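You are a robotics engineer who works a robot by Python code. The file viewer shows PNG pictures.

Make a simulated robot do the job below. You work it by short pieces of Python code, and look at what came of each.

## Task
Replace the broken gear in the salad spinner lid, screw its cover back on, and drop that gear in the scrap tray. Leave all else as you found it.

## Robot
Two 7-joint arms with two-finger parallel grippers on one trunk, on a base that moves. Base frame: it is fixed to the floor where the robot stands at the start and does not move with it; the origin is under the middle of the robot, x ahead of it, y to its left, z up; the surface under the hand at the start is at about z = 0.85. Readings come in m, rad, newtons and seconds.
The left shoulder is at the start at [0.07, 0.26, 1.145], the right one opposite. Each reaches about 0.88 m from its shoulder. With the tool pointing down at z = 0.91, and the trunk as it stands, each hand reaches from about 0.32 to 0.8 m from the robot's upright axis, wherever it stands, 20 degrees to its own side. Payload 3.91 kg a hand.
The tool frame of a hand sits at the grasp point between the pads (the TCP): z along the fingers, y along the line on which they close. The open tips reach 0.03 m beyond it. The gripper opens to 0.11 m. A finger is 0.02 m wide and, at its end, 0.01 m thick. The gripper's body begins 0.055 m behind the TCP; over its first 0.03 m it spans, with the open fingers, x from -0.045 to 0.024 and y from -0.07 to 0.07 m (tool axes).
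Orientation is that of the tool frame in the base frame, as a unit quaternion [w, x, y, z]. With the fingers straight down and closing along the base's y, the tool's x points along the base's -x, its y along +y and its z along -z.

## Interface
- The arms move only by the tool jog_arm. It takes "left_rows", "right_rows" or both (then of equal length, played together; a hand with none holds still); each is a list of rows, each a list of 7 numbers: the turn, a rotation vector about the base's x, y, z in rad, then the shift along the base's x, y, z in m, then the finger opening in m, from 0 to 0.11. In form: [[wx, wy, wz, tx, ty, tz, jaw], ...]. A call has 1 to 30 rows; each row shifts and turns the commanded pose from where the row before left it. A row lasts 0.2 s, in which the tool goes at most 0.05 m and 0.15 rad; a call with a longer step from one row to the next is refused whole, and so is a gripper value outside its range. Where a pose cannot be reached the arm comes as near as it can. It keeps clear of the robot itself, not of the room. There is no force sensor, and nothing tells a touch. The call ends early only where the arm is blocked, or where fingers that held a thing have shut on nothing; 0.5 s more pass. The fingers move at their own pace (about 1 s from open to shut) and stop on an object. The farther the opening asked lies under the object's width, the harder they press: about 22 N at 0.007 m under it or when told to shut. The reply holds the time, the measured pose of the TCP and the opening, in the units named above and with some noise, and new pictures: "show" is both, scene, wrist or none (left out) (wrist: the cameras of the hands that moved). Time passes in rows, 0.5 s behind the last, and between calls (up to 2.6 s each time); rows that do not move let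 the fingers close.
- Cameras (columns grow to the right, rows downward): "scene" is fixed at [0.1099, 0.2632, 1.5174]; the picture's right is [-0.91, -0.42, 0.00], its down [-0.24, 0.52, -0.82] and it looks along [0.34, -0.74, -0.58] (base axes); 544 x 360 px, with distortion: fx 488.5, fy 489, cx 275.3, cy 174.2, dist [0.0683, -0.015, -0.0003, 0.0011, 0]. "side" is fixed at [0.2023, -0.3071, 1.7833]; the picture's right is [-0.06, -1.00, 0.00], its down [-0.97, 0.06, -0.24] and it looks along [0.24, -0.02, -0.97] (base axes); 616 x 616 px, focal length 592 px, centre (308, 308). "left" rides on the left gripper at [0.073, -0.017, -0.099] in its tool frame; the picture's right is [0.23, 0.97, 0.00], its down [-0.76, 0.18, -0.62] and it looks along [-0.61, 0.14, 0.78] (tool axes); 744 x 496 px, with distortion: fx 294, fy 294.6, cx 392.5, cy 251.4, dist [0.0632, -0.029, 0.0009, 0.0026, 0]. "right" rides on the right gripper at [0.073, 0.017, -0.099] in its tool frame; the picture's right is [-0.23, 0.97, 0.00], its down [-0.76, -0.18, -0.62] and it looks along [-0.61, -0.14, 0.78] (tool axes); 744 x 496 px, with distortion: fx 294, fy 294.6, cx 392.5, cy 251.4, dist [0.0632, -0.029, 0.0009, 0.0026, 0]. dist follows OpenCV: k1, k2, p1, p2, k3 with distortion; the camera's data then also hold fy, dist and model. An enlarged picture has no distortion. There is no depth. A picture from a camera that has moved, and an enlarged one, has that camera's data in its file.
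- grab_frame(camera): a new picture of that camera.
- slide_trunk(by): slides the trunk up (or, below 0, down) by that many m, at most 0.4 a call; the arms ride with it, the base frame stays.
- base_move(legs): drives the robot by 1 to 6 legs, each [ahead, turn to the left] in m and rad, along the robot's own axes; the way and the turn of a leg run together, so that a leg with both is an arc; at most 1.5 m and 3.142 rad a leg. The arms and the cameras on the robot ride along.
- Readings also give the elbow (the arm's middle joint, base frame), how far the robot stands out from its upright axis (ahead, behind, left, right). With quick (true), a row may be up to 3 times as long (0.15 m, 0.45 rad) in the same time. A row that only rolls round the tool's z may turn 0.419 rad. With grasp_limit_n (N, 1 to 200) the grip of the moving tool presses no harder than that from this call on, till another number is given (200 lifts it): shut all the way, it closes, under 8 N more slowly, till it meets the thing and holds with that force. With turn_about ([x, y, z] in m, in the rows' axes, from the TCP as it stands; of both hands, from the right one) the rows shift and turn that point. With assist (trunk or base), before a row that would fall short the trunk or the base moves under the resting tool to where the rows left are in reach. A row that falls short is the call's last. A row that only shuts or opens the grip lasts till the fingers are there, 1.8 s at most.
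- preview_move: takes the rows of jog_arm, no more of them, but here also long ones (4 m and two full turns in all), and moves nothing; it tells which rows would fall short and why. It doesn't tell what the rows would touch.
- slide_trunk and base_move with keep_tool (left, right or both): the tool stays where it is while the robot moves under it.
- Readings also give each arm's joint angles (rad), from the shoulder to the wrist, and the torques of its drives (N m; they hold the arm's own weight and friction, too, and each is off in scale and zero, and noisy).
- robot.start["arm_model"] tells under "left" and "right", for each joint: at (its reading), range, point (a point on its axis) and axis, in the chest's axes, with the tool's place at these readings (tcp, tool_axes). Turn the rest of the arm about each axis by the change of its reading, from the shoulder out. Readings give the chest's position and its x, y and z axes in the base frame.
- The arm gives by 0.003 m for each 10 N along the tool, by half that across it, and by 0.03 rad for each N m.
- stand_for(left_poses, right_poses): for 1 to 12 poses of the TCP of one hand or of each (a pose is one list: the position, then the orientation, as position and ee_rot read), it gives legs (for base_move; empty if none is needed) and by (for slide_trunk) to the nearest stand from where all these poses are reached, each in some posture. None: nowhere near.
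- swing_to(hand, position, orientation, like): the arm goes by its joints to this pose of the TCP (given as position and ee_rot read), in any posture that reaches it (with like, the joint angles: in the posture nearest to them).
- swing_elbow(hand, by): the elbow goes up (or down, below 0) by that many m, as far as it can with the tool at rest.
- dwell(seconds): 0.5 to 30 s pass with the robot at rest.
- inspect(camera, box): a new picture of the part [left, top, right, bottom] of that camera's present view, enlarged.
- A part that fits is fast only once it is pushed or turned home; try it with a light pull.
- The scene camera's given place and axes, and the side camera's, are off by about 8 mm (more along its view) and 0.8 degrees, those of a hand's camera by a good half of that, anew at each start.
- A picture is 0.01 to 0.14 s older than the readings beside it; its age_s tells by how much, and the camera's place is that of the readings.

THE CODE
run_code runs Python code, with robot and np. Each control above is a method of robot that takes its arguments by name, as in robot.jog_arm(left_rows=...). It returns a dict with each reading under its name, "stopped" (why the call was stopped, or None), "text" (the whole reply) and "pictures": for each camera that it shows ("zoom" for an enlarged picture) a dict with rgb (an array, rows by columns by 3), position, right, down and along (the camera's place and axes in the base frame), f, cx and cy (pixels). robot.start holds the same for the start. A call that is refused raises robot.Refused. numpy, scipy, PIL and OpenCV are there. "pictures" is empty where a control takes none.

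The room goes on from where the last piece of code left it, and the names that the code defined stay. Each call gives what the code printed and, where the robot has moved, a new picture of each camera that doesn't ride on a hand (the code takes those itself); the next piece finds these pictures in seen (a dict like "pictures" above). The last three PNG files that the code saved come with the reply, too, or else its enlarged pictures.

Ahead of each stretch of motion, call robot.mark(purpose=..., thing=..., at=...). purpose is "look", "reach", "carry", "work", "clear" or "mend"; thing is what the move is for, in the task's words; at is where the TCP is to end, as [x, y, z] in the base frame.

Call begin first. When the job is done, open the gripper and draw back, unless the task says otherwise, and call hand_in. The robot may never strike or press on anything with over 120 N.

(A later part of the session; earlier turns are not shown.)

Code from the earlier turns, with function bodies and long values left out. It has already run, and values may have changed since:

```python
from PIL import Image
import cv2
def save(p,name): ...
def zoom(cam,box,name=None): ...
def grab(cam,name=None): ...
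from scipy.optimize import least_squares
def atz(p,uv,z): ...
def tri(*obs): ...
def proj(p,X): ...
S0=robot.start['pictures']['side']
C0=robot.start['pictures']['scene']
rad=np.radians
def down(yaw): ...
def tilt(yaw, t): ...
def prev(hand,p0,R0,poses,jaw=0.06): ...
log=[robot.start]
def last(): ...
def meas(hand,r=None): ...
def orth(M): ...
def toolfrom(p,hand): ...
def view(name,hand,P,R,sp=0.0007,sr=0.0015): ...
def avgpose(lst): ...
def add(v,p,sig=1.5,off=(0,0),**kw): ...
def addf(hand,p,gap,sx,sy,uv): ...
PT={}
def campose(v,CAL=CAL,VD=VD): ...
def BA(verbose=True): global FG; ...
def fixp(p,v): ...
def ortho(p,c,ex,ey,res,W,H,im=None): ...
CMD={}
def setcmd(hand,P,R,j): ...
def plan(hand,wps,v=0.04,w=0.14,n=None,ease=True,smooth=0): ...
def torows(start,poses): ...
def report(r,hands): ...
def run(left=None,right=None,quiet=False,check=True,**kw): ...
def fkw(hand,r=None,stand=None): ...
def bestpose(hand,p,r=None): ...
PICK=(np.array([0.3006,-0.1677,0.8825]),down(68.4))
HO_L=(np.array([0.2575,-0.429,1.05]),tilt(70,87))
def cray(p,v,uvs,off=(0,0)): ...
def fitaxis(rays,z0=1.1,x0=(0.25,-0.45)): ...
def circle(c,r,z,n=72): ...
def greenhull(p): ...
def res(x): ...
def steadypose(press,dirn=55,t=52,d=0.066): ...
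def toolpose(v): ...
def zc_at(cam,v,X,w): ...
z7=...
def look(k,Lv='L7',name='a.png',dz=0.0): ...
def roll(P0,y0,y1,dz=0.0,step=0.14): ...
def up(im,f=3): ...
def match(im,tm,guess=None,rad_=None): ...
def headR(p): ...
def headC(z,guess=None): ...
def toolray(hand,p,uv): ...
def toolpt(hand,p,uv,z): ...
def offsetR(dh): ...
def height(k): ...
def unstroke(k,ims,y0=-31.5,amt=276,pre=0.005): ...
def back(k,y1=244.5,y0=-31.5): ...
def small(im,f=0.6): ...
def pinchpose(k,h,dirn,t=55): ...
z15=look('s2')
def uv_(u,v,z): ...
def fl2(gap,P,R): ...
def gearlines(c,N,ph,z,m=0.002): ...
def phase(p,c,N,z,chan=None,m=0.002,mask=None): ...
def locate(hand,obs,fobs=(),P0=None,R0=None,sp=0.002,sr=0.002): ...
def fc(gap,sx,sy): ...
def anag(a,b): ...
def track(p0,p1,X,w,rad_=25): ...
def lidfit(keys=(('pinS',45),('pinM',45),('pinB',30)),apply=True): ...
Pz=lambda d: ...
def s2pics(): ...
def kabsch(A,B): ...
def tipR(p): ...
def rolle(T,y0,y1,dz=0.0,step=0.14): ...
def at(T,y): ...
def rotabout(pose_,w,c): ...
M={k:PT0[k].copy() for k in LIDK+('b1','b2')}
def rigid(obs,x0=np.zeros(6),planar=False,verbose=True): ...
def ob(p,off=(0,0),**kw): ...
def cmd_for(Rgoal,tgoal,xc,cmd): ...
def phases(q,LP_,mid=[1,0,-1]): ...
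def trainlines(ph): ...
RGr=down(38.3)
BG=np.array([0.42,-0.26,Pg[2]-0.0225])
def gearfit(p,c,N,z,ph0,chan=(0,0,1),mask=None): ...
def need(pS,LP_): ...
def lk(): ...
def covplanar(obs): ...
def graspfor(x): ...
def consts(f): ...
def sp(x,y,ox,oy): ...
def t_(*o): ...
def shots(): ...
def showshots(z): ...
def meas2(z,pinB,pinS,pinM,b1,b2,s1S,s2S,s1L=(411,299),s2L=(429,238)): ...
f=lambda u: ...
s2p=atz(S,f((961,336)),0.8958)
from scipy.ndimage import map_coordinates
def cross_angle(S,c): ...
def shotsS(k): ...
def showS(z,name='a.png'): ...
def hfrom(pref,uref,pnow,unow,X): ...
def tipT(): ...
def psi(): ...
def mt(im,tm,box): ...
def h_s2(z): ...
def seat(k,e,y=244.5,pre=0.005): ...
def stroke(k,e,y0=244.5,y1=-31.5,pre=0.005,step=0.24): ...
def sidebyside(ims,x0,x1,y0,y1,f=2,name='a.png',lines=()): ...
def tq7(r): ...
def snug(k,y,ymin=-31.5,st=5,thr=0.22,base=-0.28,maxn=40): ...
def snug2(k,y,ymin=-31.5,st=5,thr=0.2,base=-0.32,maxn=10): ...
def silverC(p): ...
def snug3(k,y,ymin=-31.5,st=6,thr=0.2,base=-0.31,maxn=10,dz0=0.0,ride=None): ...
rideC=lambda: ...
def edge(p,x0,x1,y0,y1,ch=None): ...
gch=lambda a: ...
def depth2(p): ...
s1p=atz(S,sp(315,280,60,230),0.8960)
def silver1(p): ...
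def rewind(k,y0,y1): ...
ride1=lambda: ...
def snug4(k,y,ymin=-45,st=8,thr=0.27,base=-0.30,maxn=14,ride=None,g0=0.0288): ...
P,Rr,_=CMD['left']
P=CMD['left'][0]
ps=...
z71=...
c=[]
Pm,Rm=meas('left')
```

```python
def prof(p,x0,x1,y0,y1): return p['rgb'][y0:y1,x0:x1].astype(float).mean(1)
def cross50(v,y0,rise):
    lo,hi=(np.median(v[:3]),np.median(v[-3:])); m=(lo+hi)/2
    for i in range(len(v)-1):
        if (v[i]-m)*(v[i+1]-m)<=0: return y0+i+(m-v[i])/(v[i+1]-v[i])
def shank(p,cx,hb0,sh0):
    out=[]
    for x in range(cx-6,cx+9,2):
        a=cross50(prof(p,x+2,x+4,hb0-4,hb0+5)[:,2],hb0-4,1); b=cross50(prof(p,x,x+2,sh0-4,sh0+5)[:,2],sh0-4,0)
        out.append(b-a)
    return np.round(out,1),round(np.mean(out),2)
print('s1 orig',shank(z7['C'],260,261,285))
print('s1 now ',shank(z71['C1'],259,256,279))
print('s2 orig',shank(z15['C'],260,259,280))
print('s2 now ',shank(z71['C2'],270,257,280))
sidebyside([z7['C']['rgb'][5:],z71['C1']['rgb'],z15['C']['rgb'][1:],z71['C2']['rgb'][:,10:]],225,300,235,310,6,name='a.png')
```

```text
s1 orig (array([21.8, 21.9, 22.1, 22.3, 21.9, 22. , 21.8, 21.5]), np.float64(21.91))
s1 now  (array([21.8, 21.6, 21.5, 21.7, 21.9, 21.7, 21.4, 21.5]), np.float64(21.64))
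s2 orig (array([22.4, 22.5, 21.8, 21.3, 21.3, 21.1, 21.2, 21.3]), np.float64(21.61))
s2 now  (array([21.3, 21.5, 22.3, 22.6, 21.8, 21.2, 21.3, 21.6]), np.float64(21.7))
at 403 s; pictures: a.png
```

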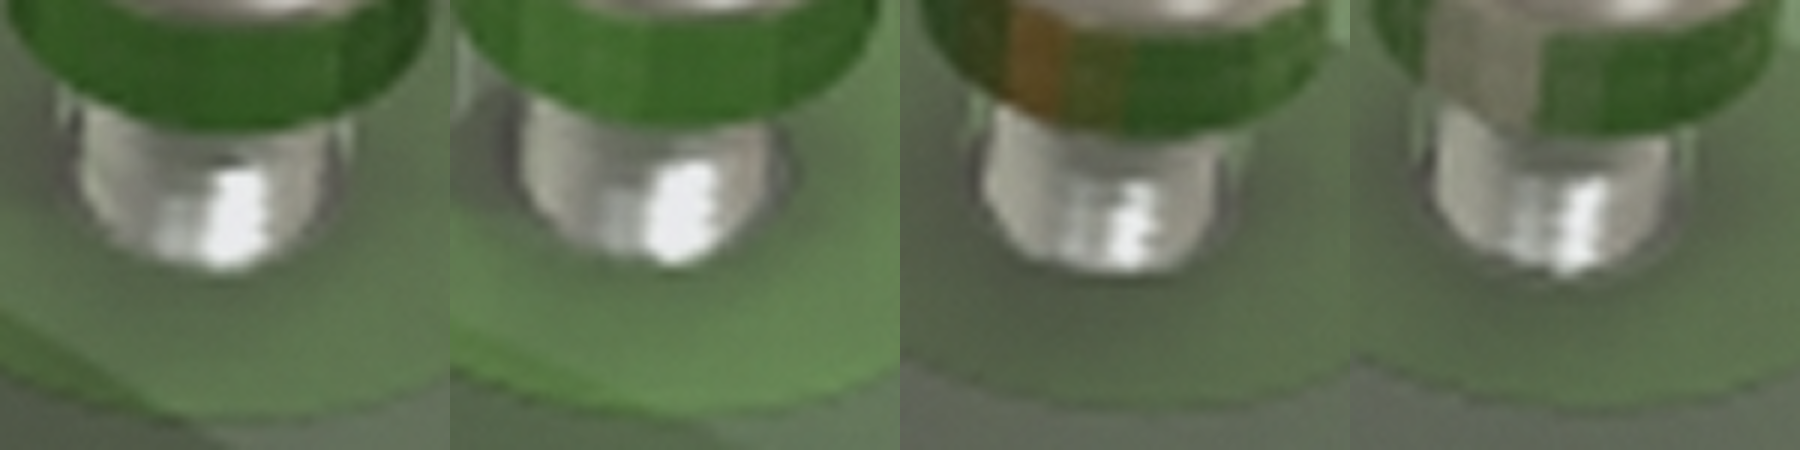

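```python
def fitcirc(p,c,r,angs,win=0.0005,it=3,fixr=None):
    im=cv2.GaussianBlur(p['rgb'].astype(np.float32),(0,0),0.8); c=np.array(c,float)
    v=c-p['position']; a0=np.arctan2(-v[1],-v[0])
    for _ in range(it):
        pts=[];W=[]
        for a in angs:
            d=np.array([np.cos(a0+rad(a)),np.sin(a0+rad(a)),0]); rs=np.linspace(r-win,r+win,41)
            uv=np.array(proj(p,c+rs[:,None]*d)).reshape(-1,2)
            pr=np.stack([map_coordinates(im[...,k],[uv[:,1],uv[:,0]],order=3) for k in range(3)],1)
            g=np.linalg.norm(np.gradient(pr,axis=0),axis=1); g2=np.clip(g-0.5*g.max(),0,None)
            pts.append(c+d*(rs*g2).sum()/g2.sum()); W.append(g.max())
        pts=np.array(pts)
        f=lambda x:(np.linalg.norm(pts[:,:2]-x[:2],axis=1)-(fixr or x[2]))*1000
        s=least_squares(f,np.r_[c[:2],r],x_scale=1e-3,loss='soft_l1',f_scale=0.05)
        c[:2]=s.x[:2]; r=fixr or s.x[2]
    return c,r,np.median(np.abs(s.fun)),pts
def hfit(p,ub,uh,name):
    cb=atz(p,ub,0.885); ch=atz(p,uh,0.890)
    B=fitcirc(p,cb,0.0080,np.arange(-125,126,4.0)); H=fitcirc(p,ch,0.00465,np.arange(-88,89,4.0))
    B2=fitcirc(p,B[0],0.0080,np.arange(-125,126,4.0),fixr=0.0080,it=1); H2=fitcirc(p,H[0],0.00465,np.arange(-88,89,4.0),fixr=0.00465,it=1)
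    def hh(B,H):
        v=H[0]-p['position']; t=-((H[0]-B[0])[:2]@v[:2])/(v[:2]@v[:2]); X=H[0]+t*v; return (X[2]-0.885)*1000,np.linalg.norm((X-B[0])[:2])*1000
    print(name,'rb %.2f rh %.2f res %.2f %.2f'%(B[1]*1000,H[1]*1000,B[2],H[2]),'h %.3f lat %.2f'%hh(B,H),'| fixed r h %.3f'%hh(B2,H2)[0])
    im=up(p['rgb'],3).copy()
    for q in np.vstack([B[3],H[3]]):
        u=np.ravel(proj(p,q)); cv2.circle(im,(int(u[0]*3+1),int(u[1]*3+1)),1,(255,0,0),-1)
    u=np.array(ub)*3
    return im[max(0,u[1]-270):u[1]+150,u[0]-220:u[0]+220]
o=[hfit(fixp(z7['C'],'scene'),(258,268),(261,238),'s1 orig'),hfit(fixp(z71['C1'],'scene'),(257,263),(260,232),'s1 now '),
   hfit(fixp(z15['C'],'scene'),(258,267),(262,237),'s2 orig'),hfit(fixp(z71['C2'],'scene'),(268,266),(272,236),'s2 now ')]
Image.fromarray(np.hstack(o)).save('a.png')
Image.fromarray(np.hstack([z7['L']['rgb'],z15['L']['rgb']])).save('b.png')
```

```text
s1 orig rb 8.03 rh 4.47 res 0.03 0.03 h 4.882 lat 0.03 | fixed r h 5.094
s1 now  rb 7.99 rh 4.50 res 0.03 0.03 h 4.775 lat 0.02 | fixed r h 4.920
s2 orig rb 8.06 rh 4.49 res 0.03 0.04 h 4.999 lat 0.01 | fixed r h 5.212
s2 now  rb 8.07 rh 4.48 res 0.05 0.04 h 4.984 lat 0.00 | fixed r h 5.177
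at 403 s; pictures: a.png, b.png
```

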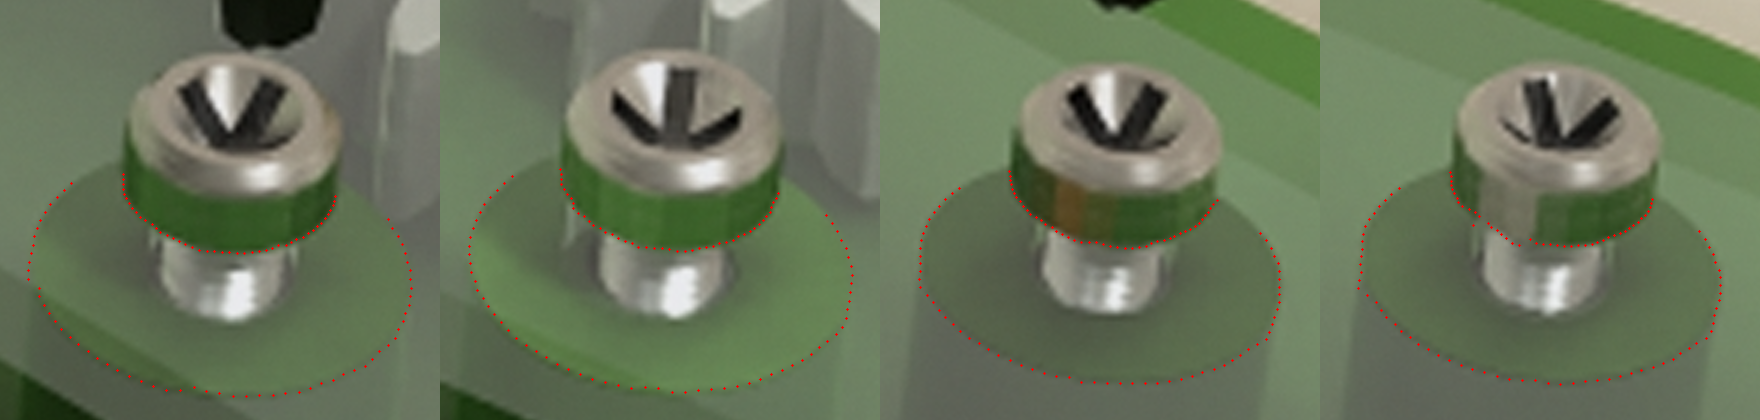

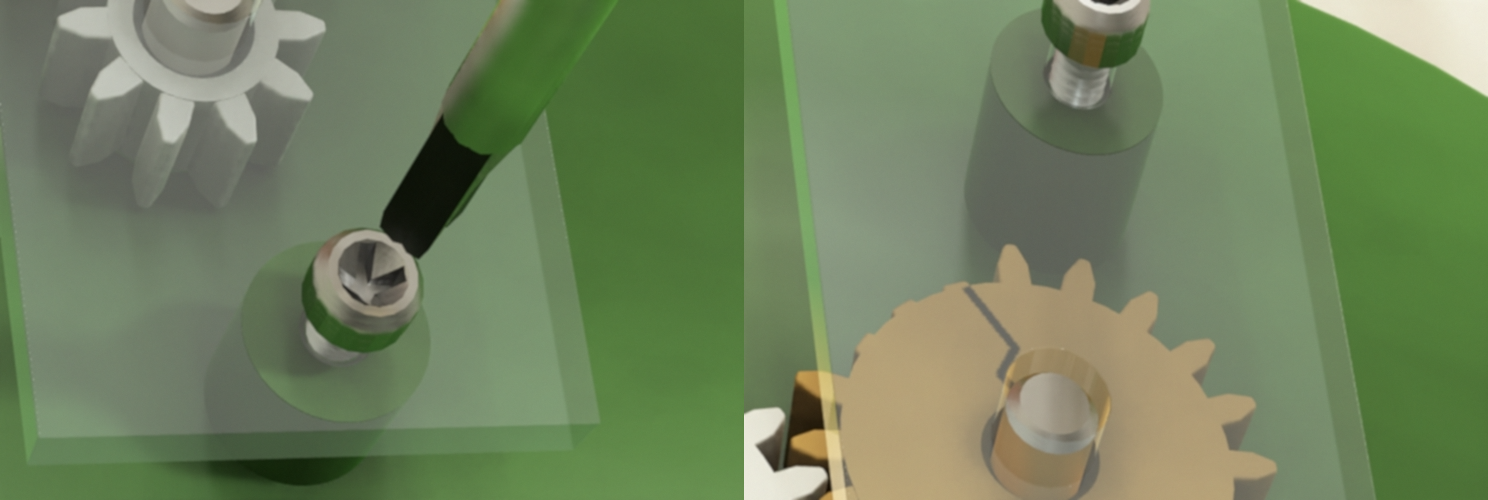

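```python
BG2=BG+np.array([-0.0003,0.0025,0])
robot.mark(purpose='reach',thing='broken gear',at=list(map(float,BG2)))
r=run(left=plan('left',[(BG2,RGr,0.058)],v=0.012))
r=run(left=[[BG2,RGr,0.0]],grasp_limit_n=14)
save(zoom('left',(280,130,520,290)),'a.png')
```

```text
left t 404.6 pos [ 0.4205 -0.2575  0.8842] dP [0.8 0.  0.7] dR [ 1.9  0.7 -0.3] gap 0.0576 q [1.881, 0.599, -2.021, 2.185, -1.204, 0.058, -1.459] tq [23.82, -0.2, 8.87, 1.03, -0.02, -0.07, 0.06] chest z 1.1445
left t 405.9 pos [ 0.4207 -0.2575  0.8824] dP [ 1.   0.  -1.1] dR [-0.7  1.9 -4.1] gap 0.04 q [1.892, 0.595, -2.042, 2.189, -1.185, 0.056, -1.457] tq [24.19, -1.05, 7.31, 0.43, -0.03, 0.13, 0.01] chest z 1.146
at 406 s; pictures: scene, side, a.png
```

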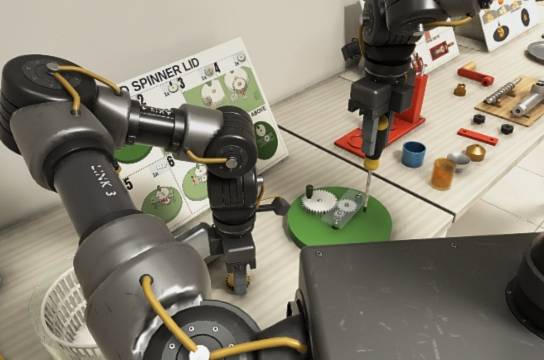

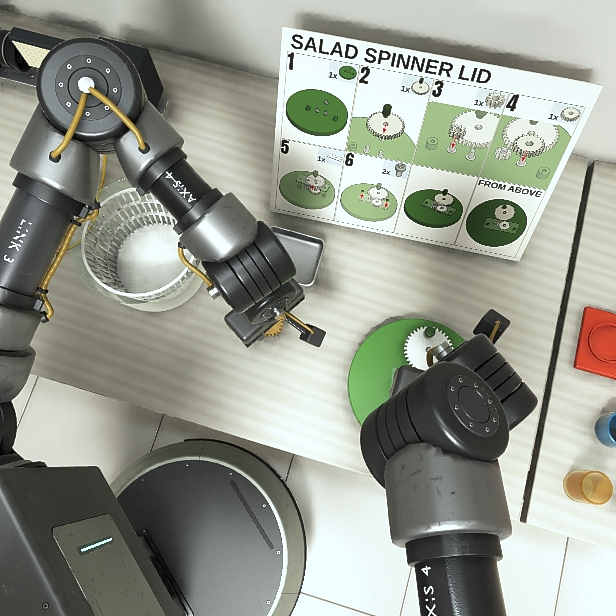

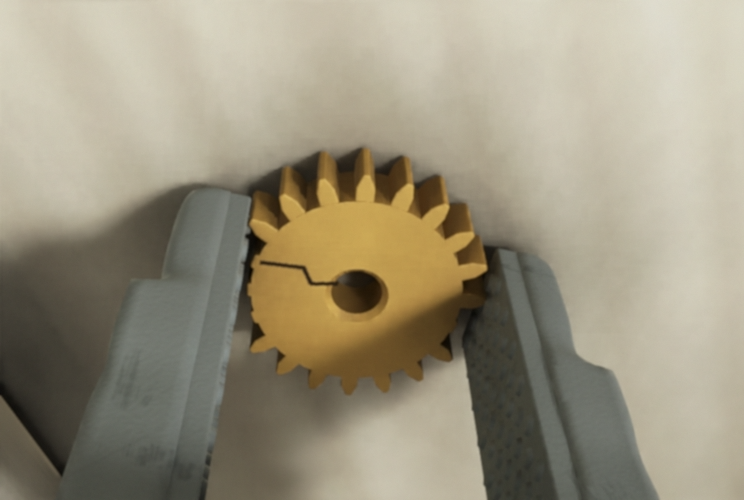

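```python
TR=np.array([0.528,-0.2975,0.889]); RTr=down(5)
robot.mark(purpose='carry',thing='broken gear',at=list(map(float,TR)))
ps=plan('left',[(BG2+[0.002,-0.001,0.025],RGr,0.0),(BG2+[0.025,-0.009,0.046],down(32),0.0),(TR+[-0.02,0.007,0.042],down(10),0.0),(TR+[0,0,0.026],RTr,0.0)],v=0.018,w=0.1)
print(len(ps))
r=run(left=ps)
p=grab('left'); Pm,Rm=meas('left'); view('tmp','left',Pm,Rm); save(p,'a.png')
```

```text
10
left t 408.4 pos [ 0.5295 -0.2991  0.9147] dP [ 1.5 -1.6 -0.3] dR [-1.9 -2.1  0.8] gap 0.04 q [1.965, 0.67, -2.108, 1.817, -1.22, 0.227, -2.475] tq [24.5, -1.93, 8.96, -0.54, 0.16, 0.17, -0.17] chest z 1.146
at 408 s; pictures: scene, side, a.png
```

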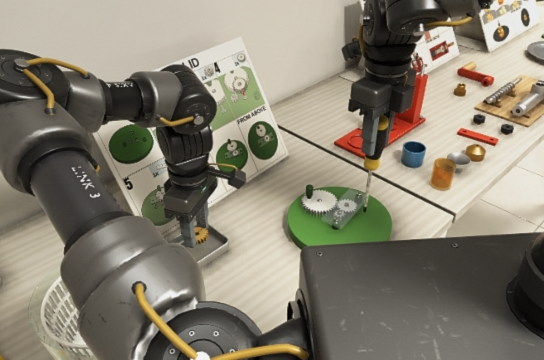

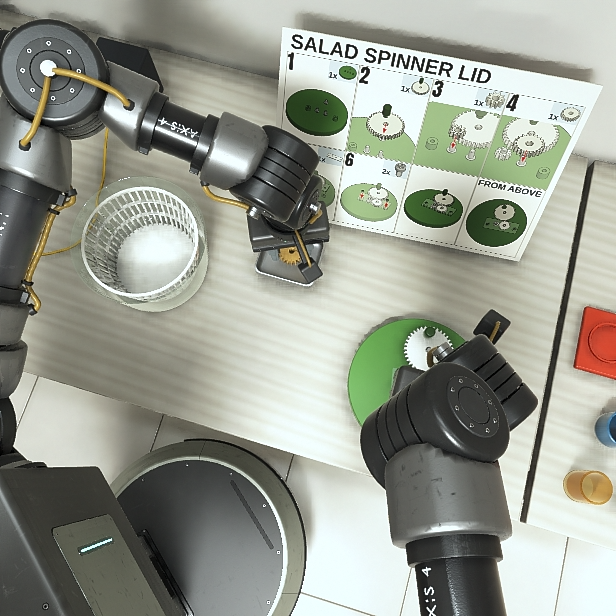

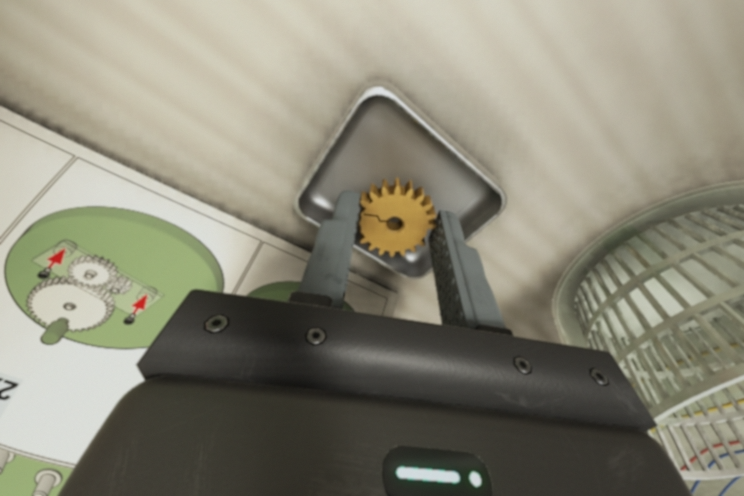

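```python
r=run(left=plan('left',[(TR,RTr,0.0)],v=0.012))
robot.mark(purpose='clear',thing='broken gear',at=[float(TR[0]),float(TR[1]),0.93])
r=run(left=[[TR,RTr,0.051]],grasp_limit_n=200)
save(zoom('left',(250,100,550,300)),'a.png')
zL=HO_L[1][:,2]
PRE=HO_L[0]-0.042*zL+[0,0,-0.003]
psH=plan('left',[(TR+[0,0,0.03],RTr,0.051),(np.array([0.515,-0.31,0.955]),tilt(12,8),0.056),(np.array([0.46,-0.35,0.995]),tilt(34,34),0.06),(np.array([0.37,-0.39,1.03]),tilt(58,68),0.06),(np.array([0.30,-0.394,1.046]),tilt(69,84),0.06),(PRE,HO_L[1],0.06)],v=0.025,w=0.13)
print(len(psH)); print(prev('left',CMD['left'][0],CMD['left'][1],[(p[0],p[1]) for p in psH],0.06)['text'])
```

```text
left t 409.6 pos [ 0.5288 -0.2983  0.8894] dP [ 0.8 -0.8  0.4] dR [-1.9 -2.1  2.8] gap 0.04 q [1.925, 0.663, -2.143, 1.812, -1.168, 0.187, -2.47] tq [26.11, -1.15, 8.03, -0.08, 0.2, -0.02, 0.0] chest z 1.1445
left t 410.6 pos [ 0.529  -0.2972  0.8899] dP [1.  0.3 0.9] dR [-2.  -0.1  2.8] gap 0.051 q [1.927, 0.663, -2.143, 1.812, -1.169, 0.188, -2.471] tq [25.69, -2.04, 7.59, -0.45, 0.1, 0.06, 0.0] chest z 1.1445
18
every row is in reach
at 411 s; pictures: scene, side, a.png
```

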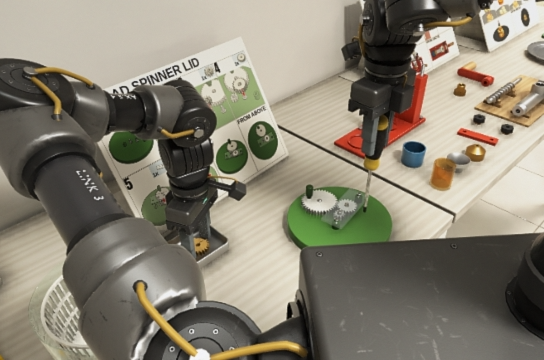

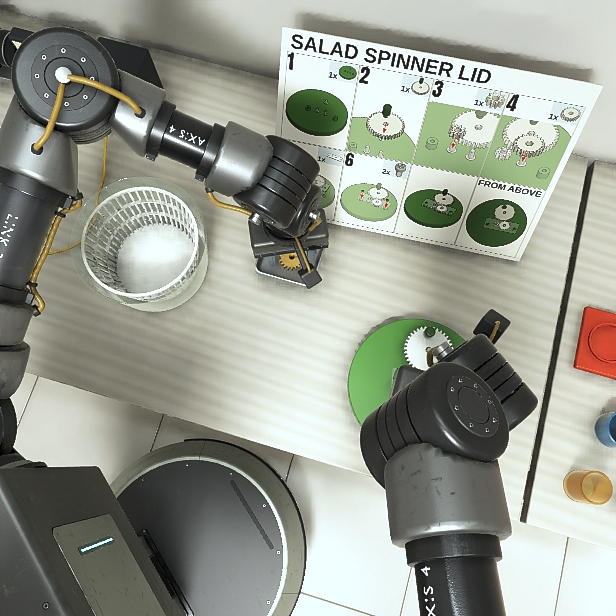

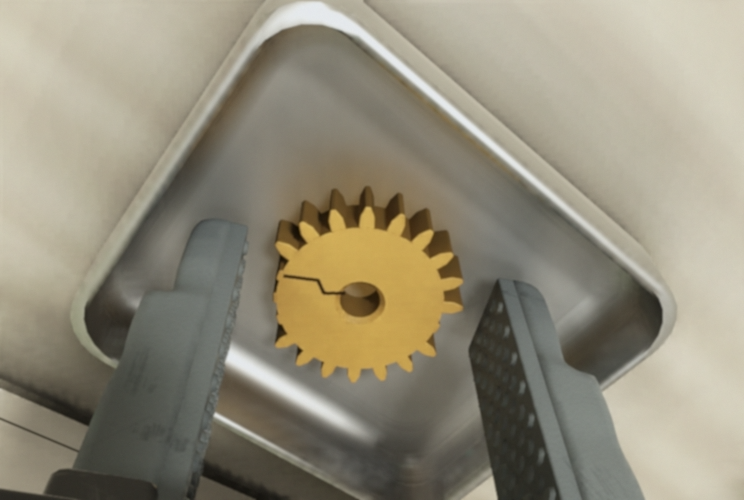

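```python
robot.mark(purpose='reach',thing='screwdriver',at=list(map(float,HO_L[0])))
r=run(left=psH)
pL=grab('left','a.png'); pR=zoom('right',(250,60,560,300)); save(pR,'b.png')
pC=zoom('scene',(310,80,430,220)); save(pC,'c.png')
```

```text
left t 414.7 pos [ 0.2733 -0.3903  1.0495] dP [ 1.5 -0.7  0.3] dR [ 3.4 -0.6  4.1] gap 0.0603 q [1.171, 0.749, -1.508, 2.436, 0.197, -0.784, -2.016] tq [19.17, 1.94, 9.29, 3.35, 2.58, 0.8, -0.06] chest z 1.1446
at 415 s; pictures: scene, side, a.png, b.png, c.png
```

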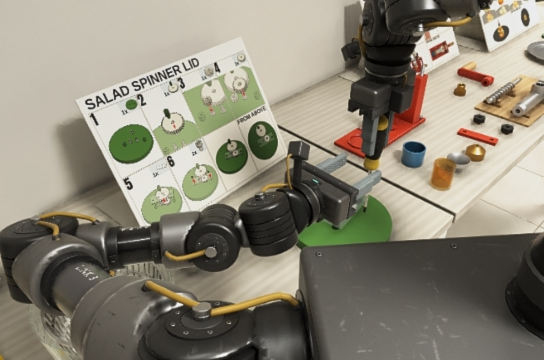

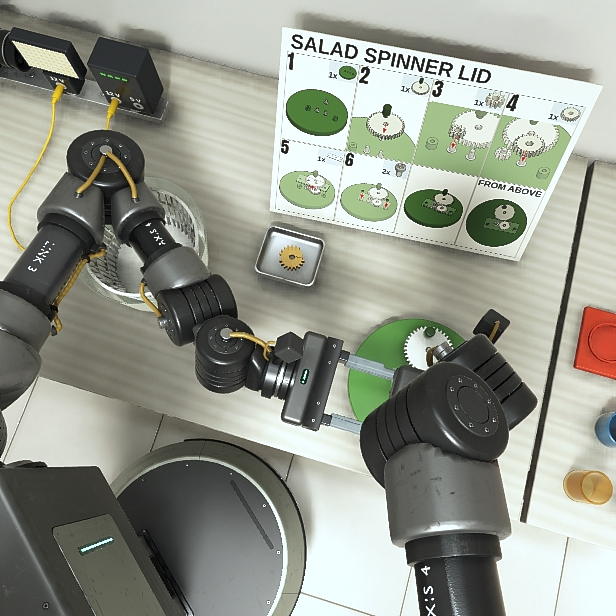

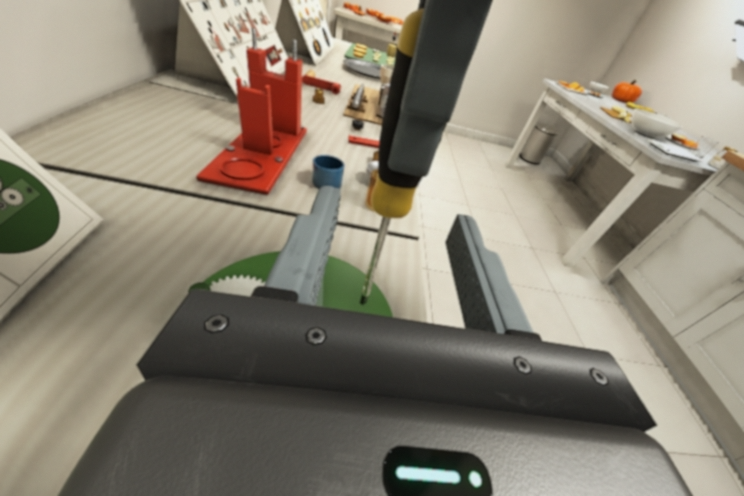

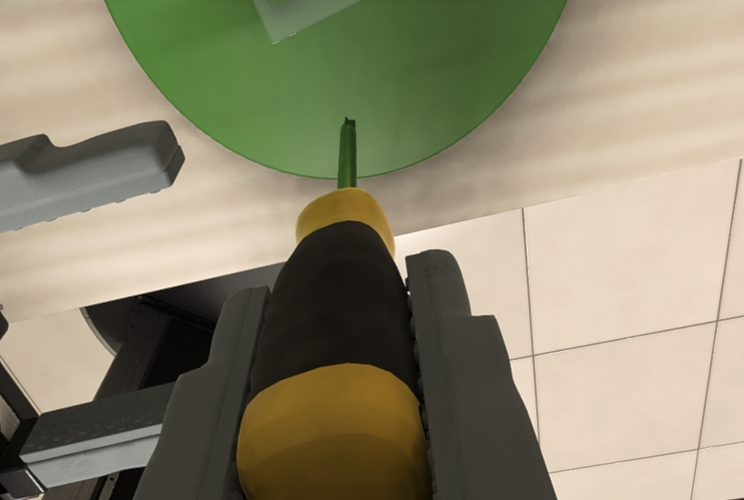

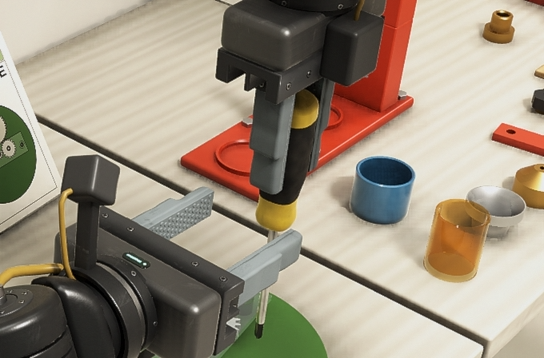

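```python
Pm,Rm=meas('left'); view('tmp','left',Pm,Rm)
nk=tri((fixp(pL,'tmp'),(388,215)),(fixp(pC,'scene'),(275,225))); tp=tri((fixp(pL,'tmp'),(364,303)),(fixp(pC,'scene'),(258,337)))
print(nk,tp,PT['t6'],PT['k6'])
for r_ in log:
    if r_['time']<26 and 'left_position' in r_: print(r_['time'],r_['left_position'],r_['left_finger_gap'],r_['right_position'],r_['right_finger_gap'],r_['left_joint angles'])
```

```text
(array([ 0.2525, -0.4499,  1.0263]), array([0.001, 0.001])) (array([ 0.2528, -0.4494,  0.9285]), array([0.0003, 0.0003])) [ 0.2511 -0.4466  0.9272] [ 0.2514 -0.4464  0.9425]
0.0 [0.5268, -0.022, 1.1172] 0.1101 [0.3553, -0.524, 1.0647] 0.11 [2.459, -0.213, -2.339, 1.377, -0.705, 1.019, -3.005]
2.4 [0.4317, -0.3007, 1.1185] 0.1101 [0.0188, -0.6323, 1.0644] 0.11 [2.461, -0.213, -2.339, 1.377, -0.705, 1.019, -3.004]
5.5 [0.3029, -0.168, 0.9359] 0.0607 [0.0205, -0.6322, 1.0653] 0.11 [2.115, -0.049, -1.958, 2.211, -0.925, 0.211, -0.728]
7.4 [0.3005, -0.1668, 0.8815] 0.0265 [0.0203, -0.6321, 1.0654] 0.11 [2.004, -0.099, -2.049, 2.19, -0.908, 0.08, -0.747]
8.4 [0.3054, -0.1706, 0.9337] 0.0264 [0.0203, -0.6321, 1.0654] 0.11 [2.11, -0.047, -1.965, 2.201, -0.927, 0.211, -0.749]
11.6 [0.4278, -0.2581, 1.0498] 0.0264 [0.0203, -0.632, 1.0654] 0.11 [1.243, 0.651, -1.555, 2.325, 0.192, -0.784, -1.958]
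13.5 [0.258, -0.4291, 1.0502] 0.0264 [-0.2757, -0.5701, 1.0642] 0.11 [1.244, 0.651, -1.555, 2.325, 0.188, -0.782, -1.955]
19.1 [0.2576, -0.4291, 1.0503] 0.0264 [0.0902, -0.4801, 1.1702] 0.11 [1.243, 0.651, -1.553, 2.325, 0.188, -0.782, -1.957]
20.9 [0.2589, -0.4285, 1.0492] 0.0264 [0.2521, -0.4457, 1.0988] 0.0597 [1.244, 0.651, -1.553, 2.325, 0.188, -0.782, -1.955]
21.9 [0.2589, -0.4282, 1.0491] 0.0264 [0.2523, -0.4469, 1.0995] 0.0289 [1.244, 0.651, -1.553, 2.325, 0.188, -0.782, -1.957]
25.3 [0.3611, -0.412, 0.9014] 0.0903 [0.2523, -0.4469, 1.0996] 0.0289 [1.529, 0.778, -1.813, 2.012, -0.428, -0.159, -1.627]
at 415 s; pictures: none, as the robot has not moved
```

```python
HL=np.array([0.2573,-0.4299,1.0497])
r=run(left=plan('left',[(HL,HO_L[1],0.05)],v=0.014))
r=run(left=[[HL,HO_L[1],0.0]])
report(r,['right'])
pL=zoom('left',(250,60,610,300)); save(pL,'a.png')
pC=zoom('scene',(310,80,430,220)); save(pC,'c.png')
```

```text
left t 416.2 pos [ 0.2582 -0.4299  1.0504] dP [0.9 0.  0.7] dR [-0.5  0.2  0.2] gap 0.0501 q [1.225, 0.646, -1.529, 2.32, 0.178, -0.78, -1.963] tq [21.85, 1.94, 9.63, 3.78, 2.42, 0.42, 0.01] chest z 1.1444
left t 417.2 pos [ 0.2585 -0.4307  1.0502] dP [ 1.2 -0.8  0.5] dR [-1.4  1.4 -0.6] gap 0.0268 q [1.225, 0.646, -1.529, 2.318, 0.178, -0.777, -1.963] tq [21.82, 1.78, 9.34, 3.64, 2.61, 0.51, -0.14] chest z 1.1444
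right t 417.2 pos [ 0.2512 -0.4478  1.0989] dP [ 0.3 -1.3 -1.1] dR [-3.6  2.7 -8.9] gap 0.0288 q [2.389, -0.089, -2.169, 1.501, -0.944, 0.855, -0.646] tq [15.85, 5.38, 1.57, -3.28, 0.12, -0.06, -0.4] chest z 1.1444
at 417 s; pictures: scene, side, a.png, c.png
```

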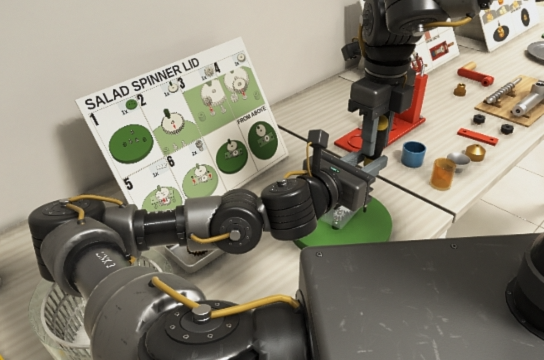

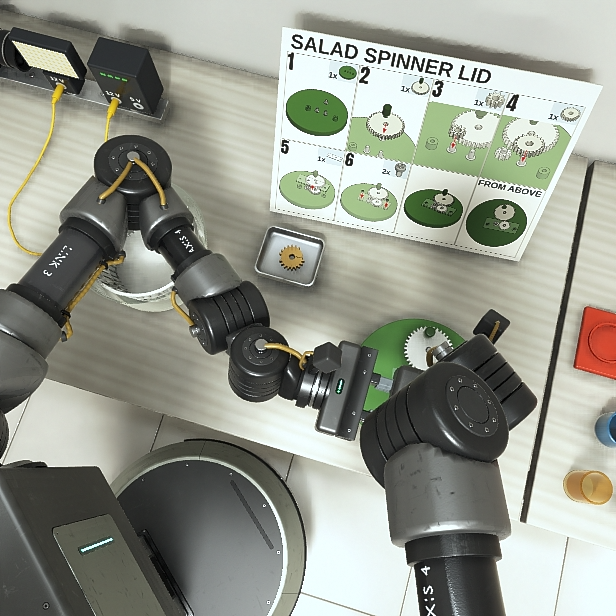

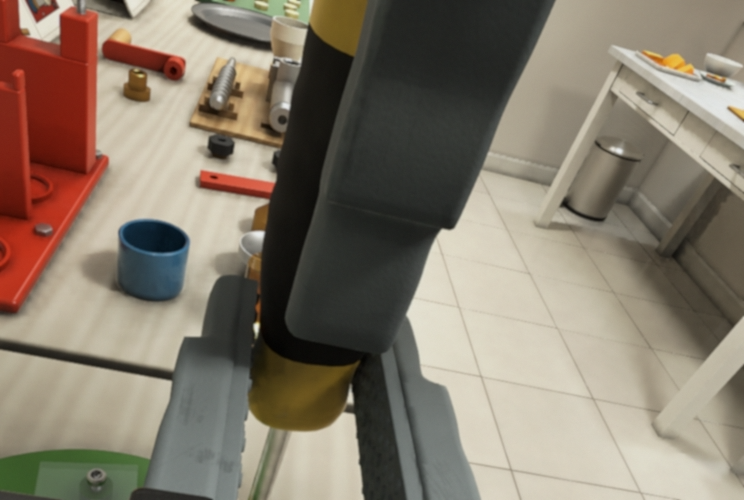

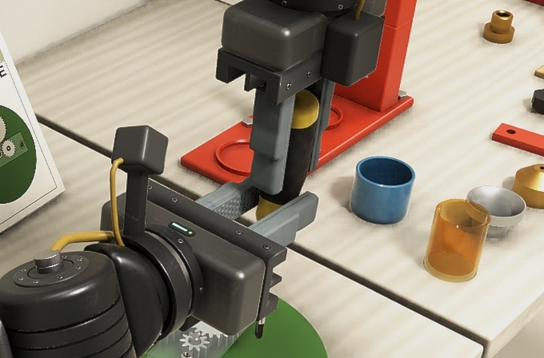

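```python
P,Rr,_=CMD['right']; RP=np.array([-0.14,-0.55,1.15])
robot.mark(purpose='clear',thing='screwdriver',at=list(map(float,RP)))
r=run(right=[[P,Rr,0.06]])
print(r['left_finger_gap'])
assert abs(r['left_finger_gap']-0.0266)<0.001
ps=plan('right',[(P+[-0.019,0.007,0.012],Rr,0.06),(P+[-0.06,0.012,0.04],down(156),0.06),(np.array([0.08,-0.48,1.155]),down(140),0.06),(RP,down(115),0.06)],v=0.035)
print(len(ps))
r=run(right=ps)
report(r,['left'])
pL=zoom('left',(250,60,610,300)); save(pL,'a.png')
z72={'S':zoom('side',(340,305,495,460))}; save(z72['S'],'b.png')
```

```text
right t 418.0 pos [ 0.2533 -0.4483  1.0991] dP [ 2.4 -1.8 -0.9] dR [-3.6  2.7 -0.6] gap 0.0599 q [2.389, -0.089, -2.171, 1.499, -0.941, 0.857, -0.654] tq [15.46, 5.41, 0.92, -3.62, 0.21, -0.08, -0.37] chest z 1.1444
0.0268
14
right t 421.2 pos [-0.1418 -0.5501  1.1501] dP [-1.8 -0.1  0.1] dR [-2.8 -0.6  1.2] gap 0.0599 q [2.815, 0.782, -2.459, 1.998, -1.401, 0.75, -0.586] tq [9.42, -6.27, 2.12, -2.98, 0.03, -0.11, -0.29] chest z 1.1441
left t 421.2 pos [ 0.2582 -0.4306  1.0501] dP [ 0.9 -0.7  0.4] dR [1.8 1.8 0.2] gap 0.0268 q [1.227, 0.646, -1.529, 2.318, 0.176, -0.777, -1.96] tq [22.55, 1.02, 10.16, 3.14, 2.87, 0.58, -0.04] chest z 1.1441
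at 421 s; pictures: scene, side, a.png, b.png
```

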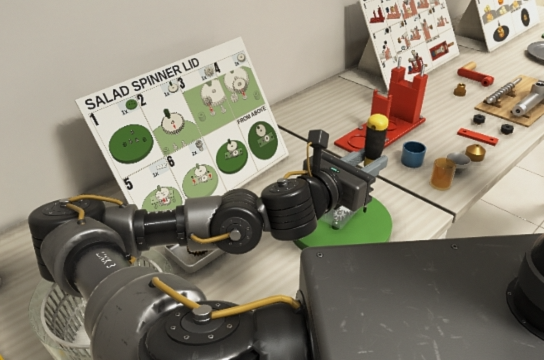

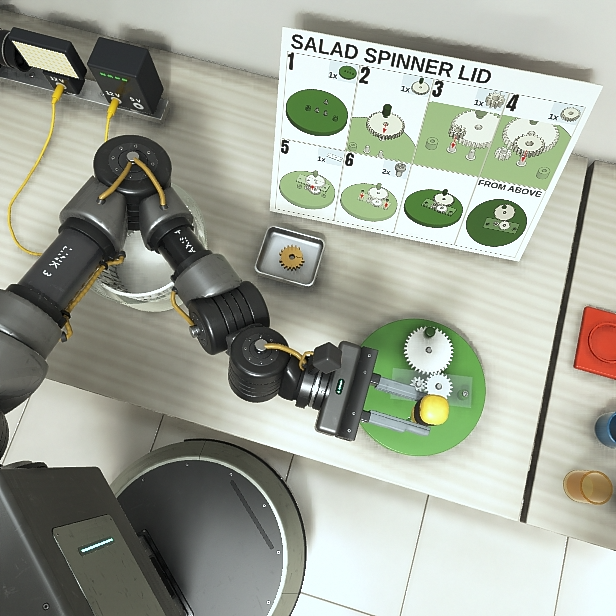

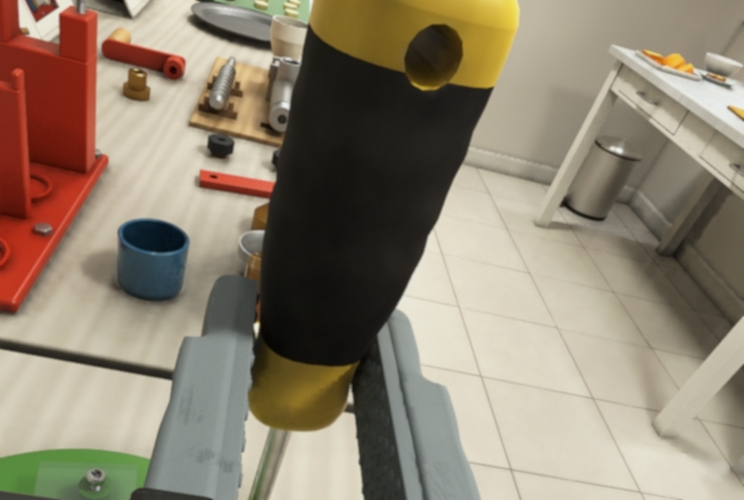

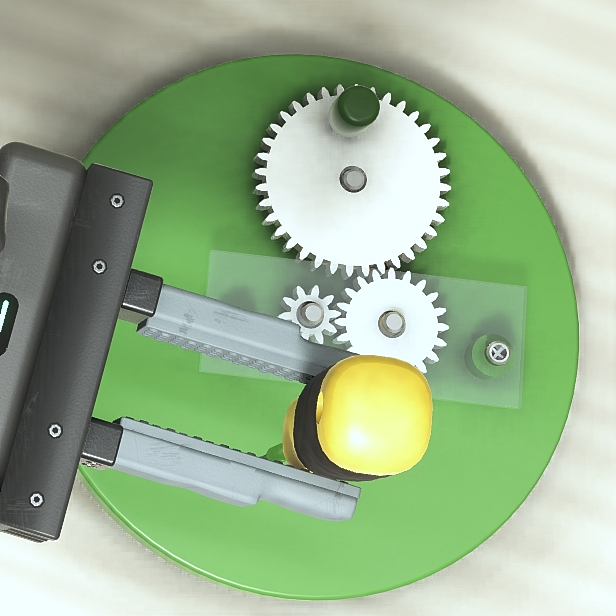

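```python
robot.mark(purpose='carry',thing='screwdriver',at=list(map(float,PICK[0])))
h0=log[-1]['robot x, y, heading']
r=robot.base_move(legs=[[0,0.4832]]); log.append(r)
print(r['stopped'],h0,r['robot x, y, heading'])
for hnd,j in (('left',0.0),('right',0.06)):
    Pm,Rm=meas(hnd,r); setcmd(hnd,Pm,Rm,j); print(hnd,Pm,r[hnd+'_finger_gap'])
psP=plan('left',[(np.array([0.335,-0.20,0.985]),tilt(74,18),0.0),(PICK[0]+[0.004,-0.003,0.05],tilt(68.4,2),0.0),(PICK[0]+[0,0,0.02],PICK[1],0.0)],v=0.025,w=0.11)
print(len(psP),prev('left',CMD['left'][0],CMD['left'][1],[(p[0],p[1]) for p in psP],0.0)['text'])
tipL=HO_L[1].T@(np.array([0.2528,-0.4494,0.928])-np.array([0.2585,-0.4307,1.0502]))
print(tipL,[np.round(p[0]+p[1]@tipL,3).tolist() for p in psP])
```

```text
None [-0.0022, -0.0018, -1.05] [0.0031, -0.0011, -0.558]
left [ 0.4288 -0.2611  1.0516] 0.0268
right [ 0.1328 -0.5528  1.1502] 0.0599
17 every row is in reach
[-0.121  -0.001   0.0259] [[0.429, -0.272, 0.926], [0.421, -0.254, 0.92], [0.415, -0.237, 0.915], [0.408, -0.219, 0.911], [0.402, -0.202, 0.908], [0.396, -0.186, 0.907], [0.391, -0.17, 0.907], [0.386, -0.154, 0.908], [0.381, -0.14, 0.91], [0.376, -0.126, 0.913], [0.372, -0.114, 0.916], [0.367, -0.102, 0.921], [0.363, -0.089, 0.919], [0.357, -0.075, 0.911], [0.351, -0.062, 0.904], [0.348, -0.057, 0.887], [0.346, -0.056, 0.877]]
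at 423 s; pictures: scene, side
```

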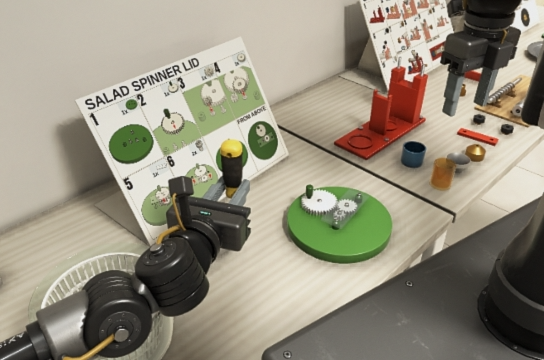

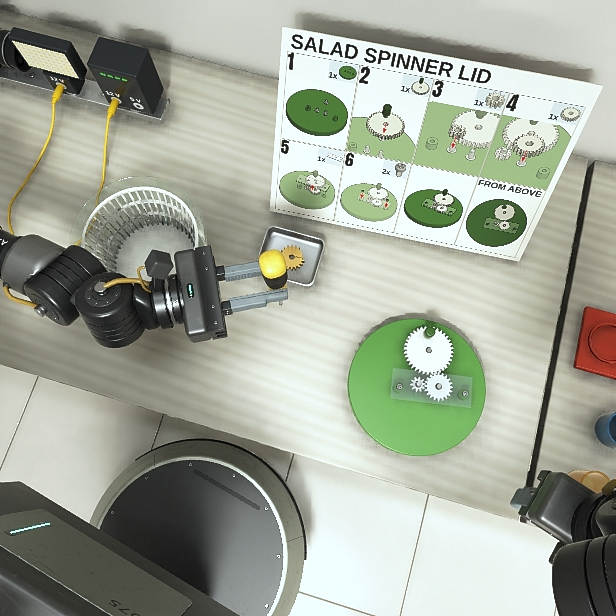

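```python
z73={'S':zoom('side',(375,315,485,425)),'C':zoom('scene',(290,178,386,242))}
r=run(left=psP)
save(z73['S'],'a.png'); save(z73['C'],'b.png')
pL=grab('left','c.png')
```

```text
left t 427.5 pos [ 0.302  -0.1693  0.8999] dP [ 1.4 -1.6 -2.6] dR [3.8 5.  2.7] gap 0.0267 q [2.007, -0.066, -1.97, 2.201, -0.976, 0.12, -0.738] tq [22.02, 3.82, 7.37, 0.27, 0.04, 0.13, 0.03] chest z 1.1444
at 428 s; pictures: scene, side, a.png, b.png, c.png
```

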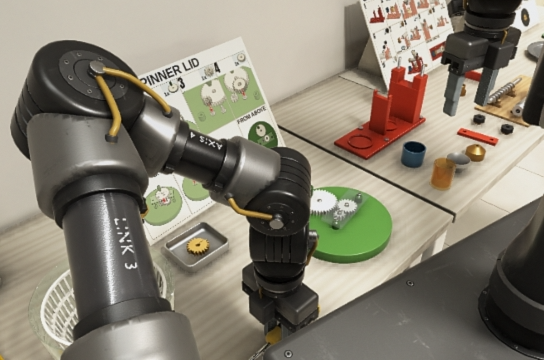

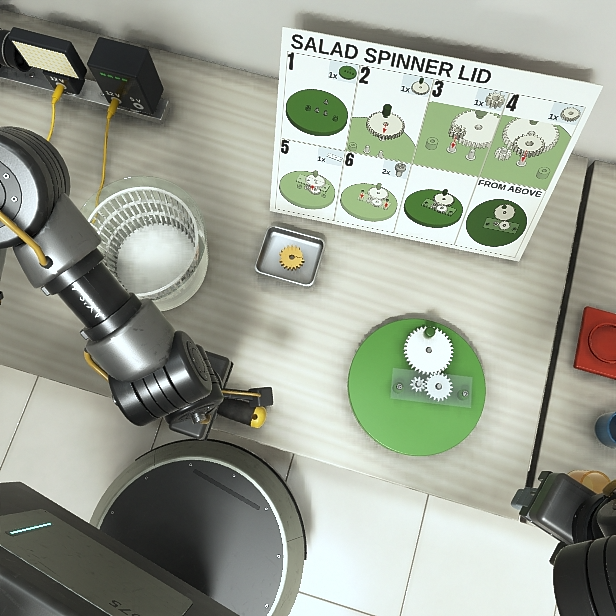

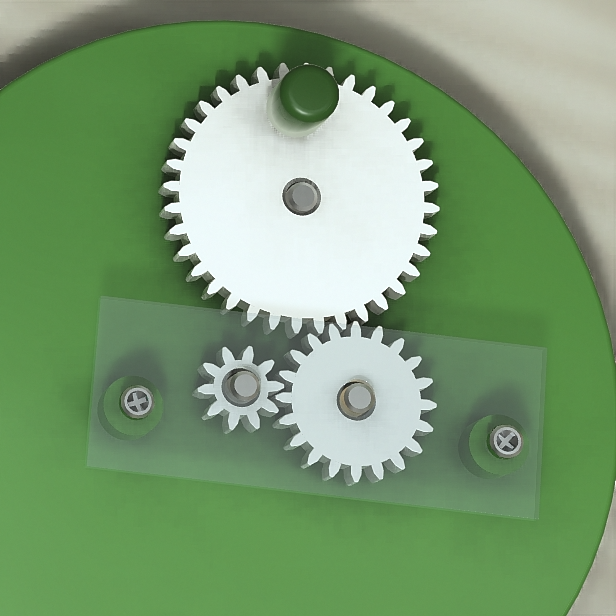

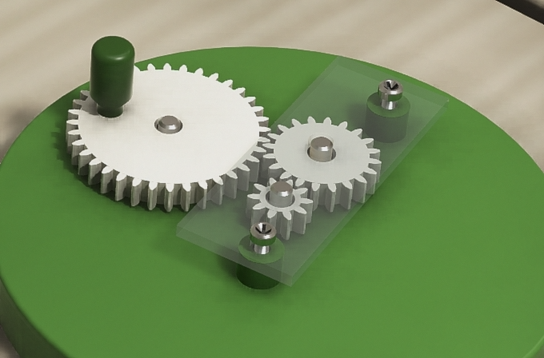

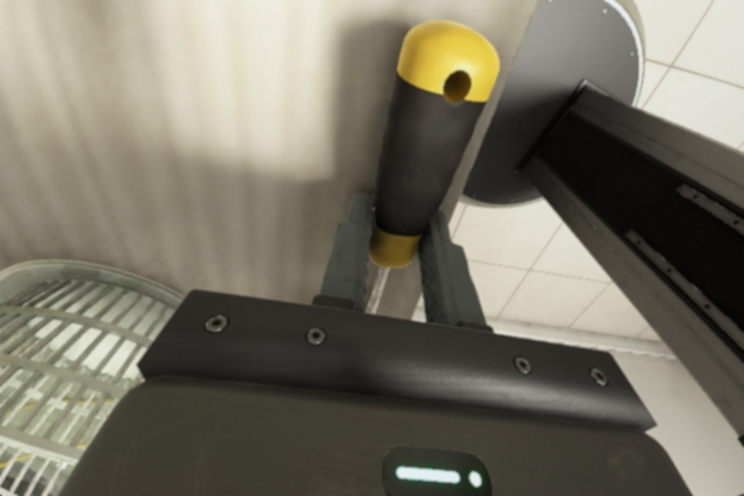

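```python
P,Rr,_=CMD['left']; Pd=P+np.array([0.0,0.0015,-0.0178])
r=run(left=plan('left',[(Pd,Rr,0.0)],v=0.007))
robot.mark(purpose='clear',thing='screwdriver',at=[0.34,-0.12,1.10])
r=run(left=[[Pd,Rr,0.055]])
pL=grab('left','c.png')
```

```text
left t 428.7 pos [ 0.3019 -0.1657  0.8822] dP [ 1.3  0.5 -2.5] dR [2.7 6.7 2.7] gap 0.0267 q [1.981, -0.082, -2.011, 2.197, -0.955, 0.079, -0.742] tq [22.73, 3.5, 6.79, 0.03, -0.12, 0.05, 0.03] chest z 1.144
left t 429.4 pos [ 0.301  -0.1651  0.8836] dP [ 0.4  1.1 -1.1] dR [2.7 6.7 2.7] gap 0.0546 q [1.983, -0.08, -2.009, 2.197, -0.955, 0.08, -0.742] tq [22.23, 3.62, 6.27, 0.32, -0.05, 0.02, 0.01] chest z 1.144
at 429 s; pictures: scene, side, c.png
```

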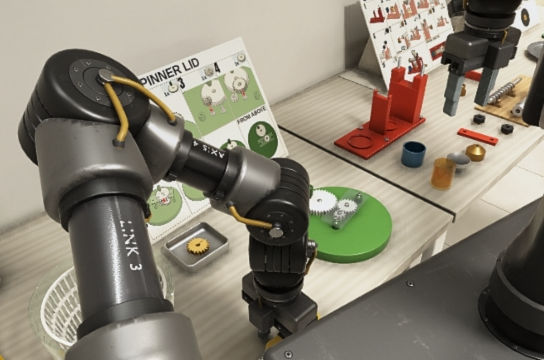

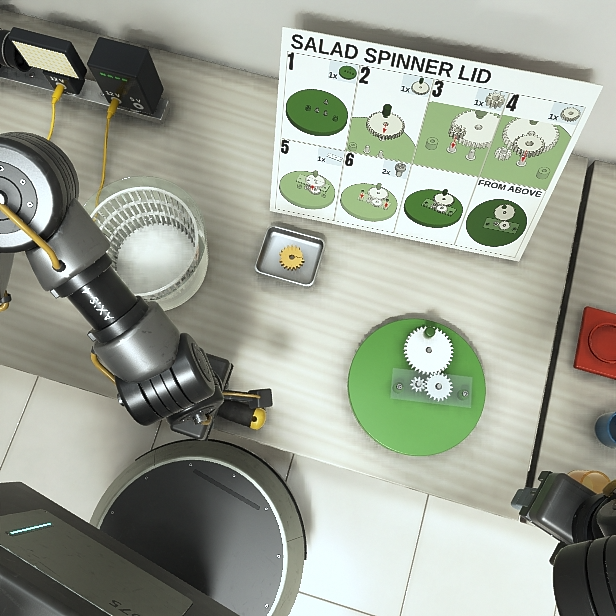

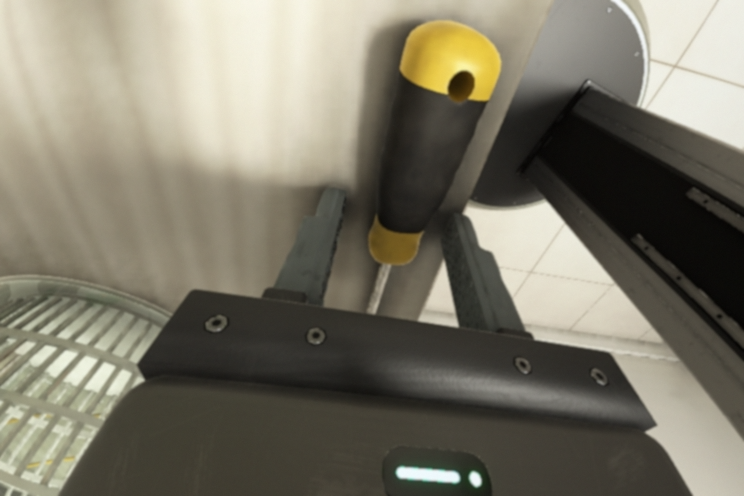

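```python
P,Rr,_=CMD['left']; END=np.array([0.37,-0.19,1.05])
robot.mark(purpose='clear',thing='screwdriver',at=list(map(float,END)))
ps=plan('left',[(P+[0.001,0,0.045],Rr,0.06),(P+[0.02,-0.006,0.10],Rr,0.07),(END,Rr,0.08)],v=0.025)
r=run(left=ps)
pS=grab('side'); pL=grab('left','c.png')
Image.fromarray(np.hstack([robot.start['pictures']['side']['rgb'] if 'side' in robot.start['pictures'] else S0['rgb'],pS['rgb']])).save('a.png')
pC=grab('scene')
Image.fromarray(np.hstack([C0['rgb'],pC['rgb']])).save('b.png')
```

```text
left t 432.2 pos [ 0.3688 -0.1895  1.048 ] dP [-1.2  0.5 -2. ] dR [ 1.7  1.1 -2.8] gap 0.0795 q [2.29, 0.105, -1.894, 1.995, -1.042, 0.557, -1.031] tq [21.48, 4.12, 6.73, -2.08, 0.17, -0.05, -0.03] chest z 1.144
at 432 s; pictures: scene, side, c.png, a.png, b.png
```

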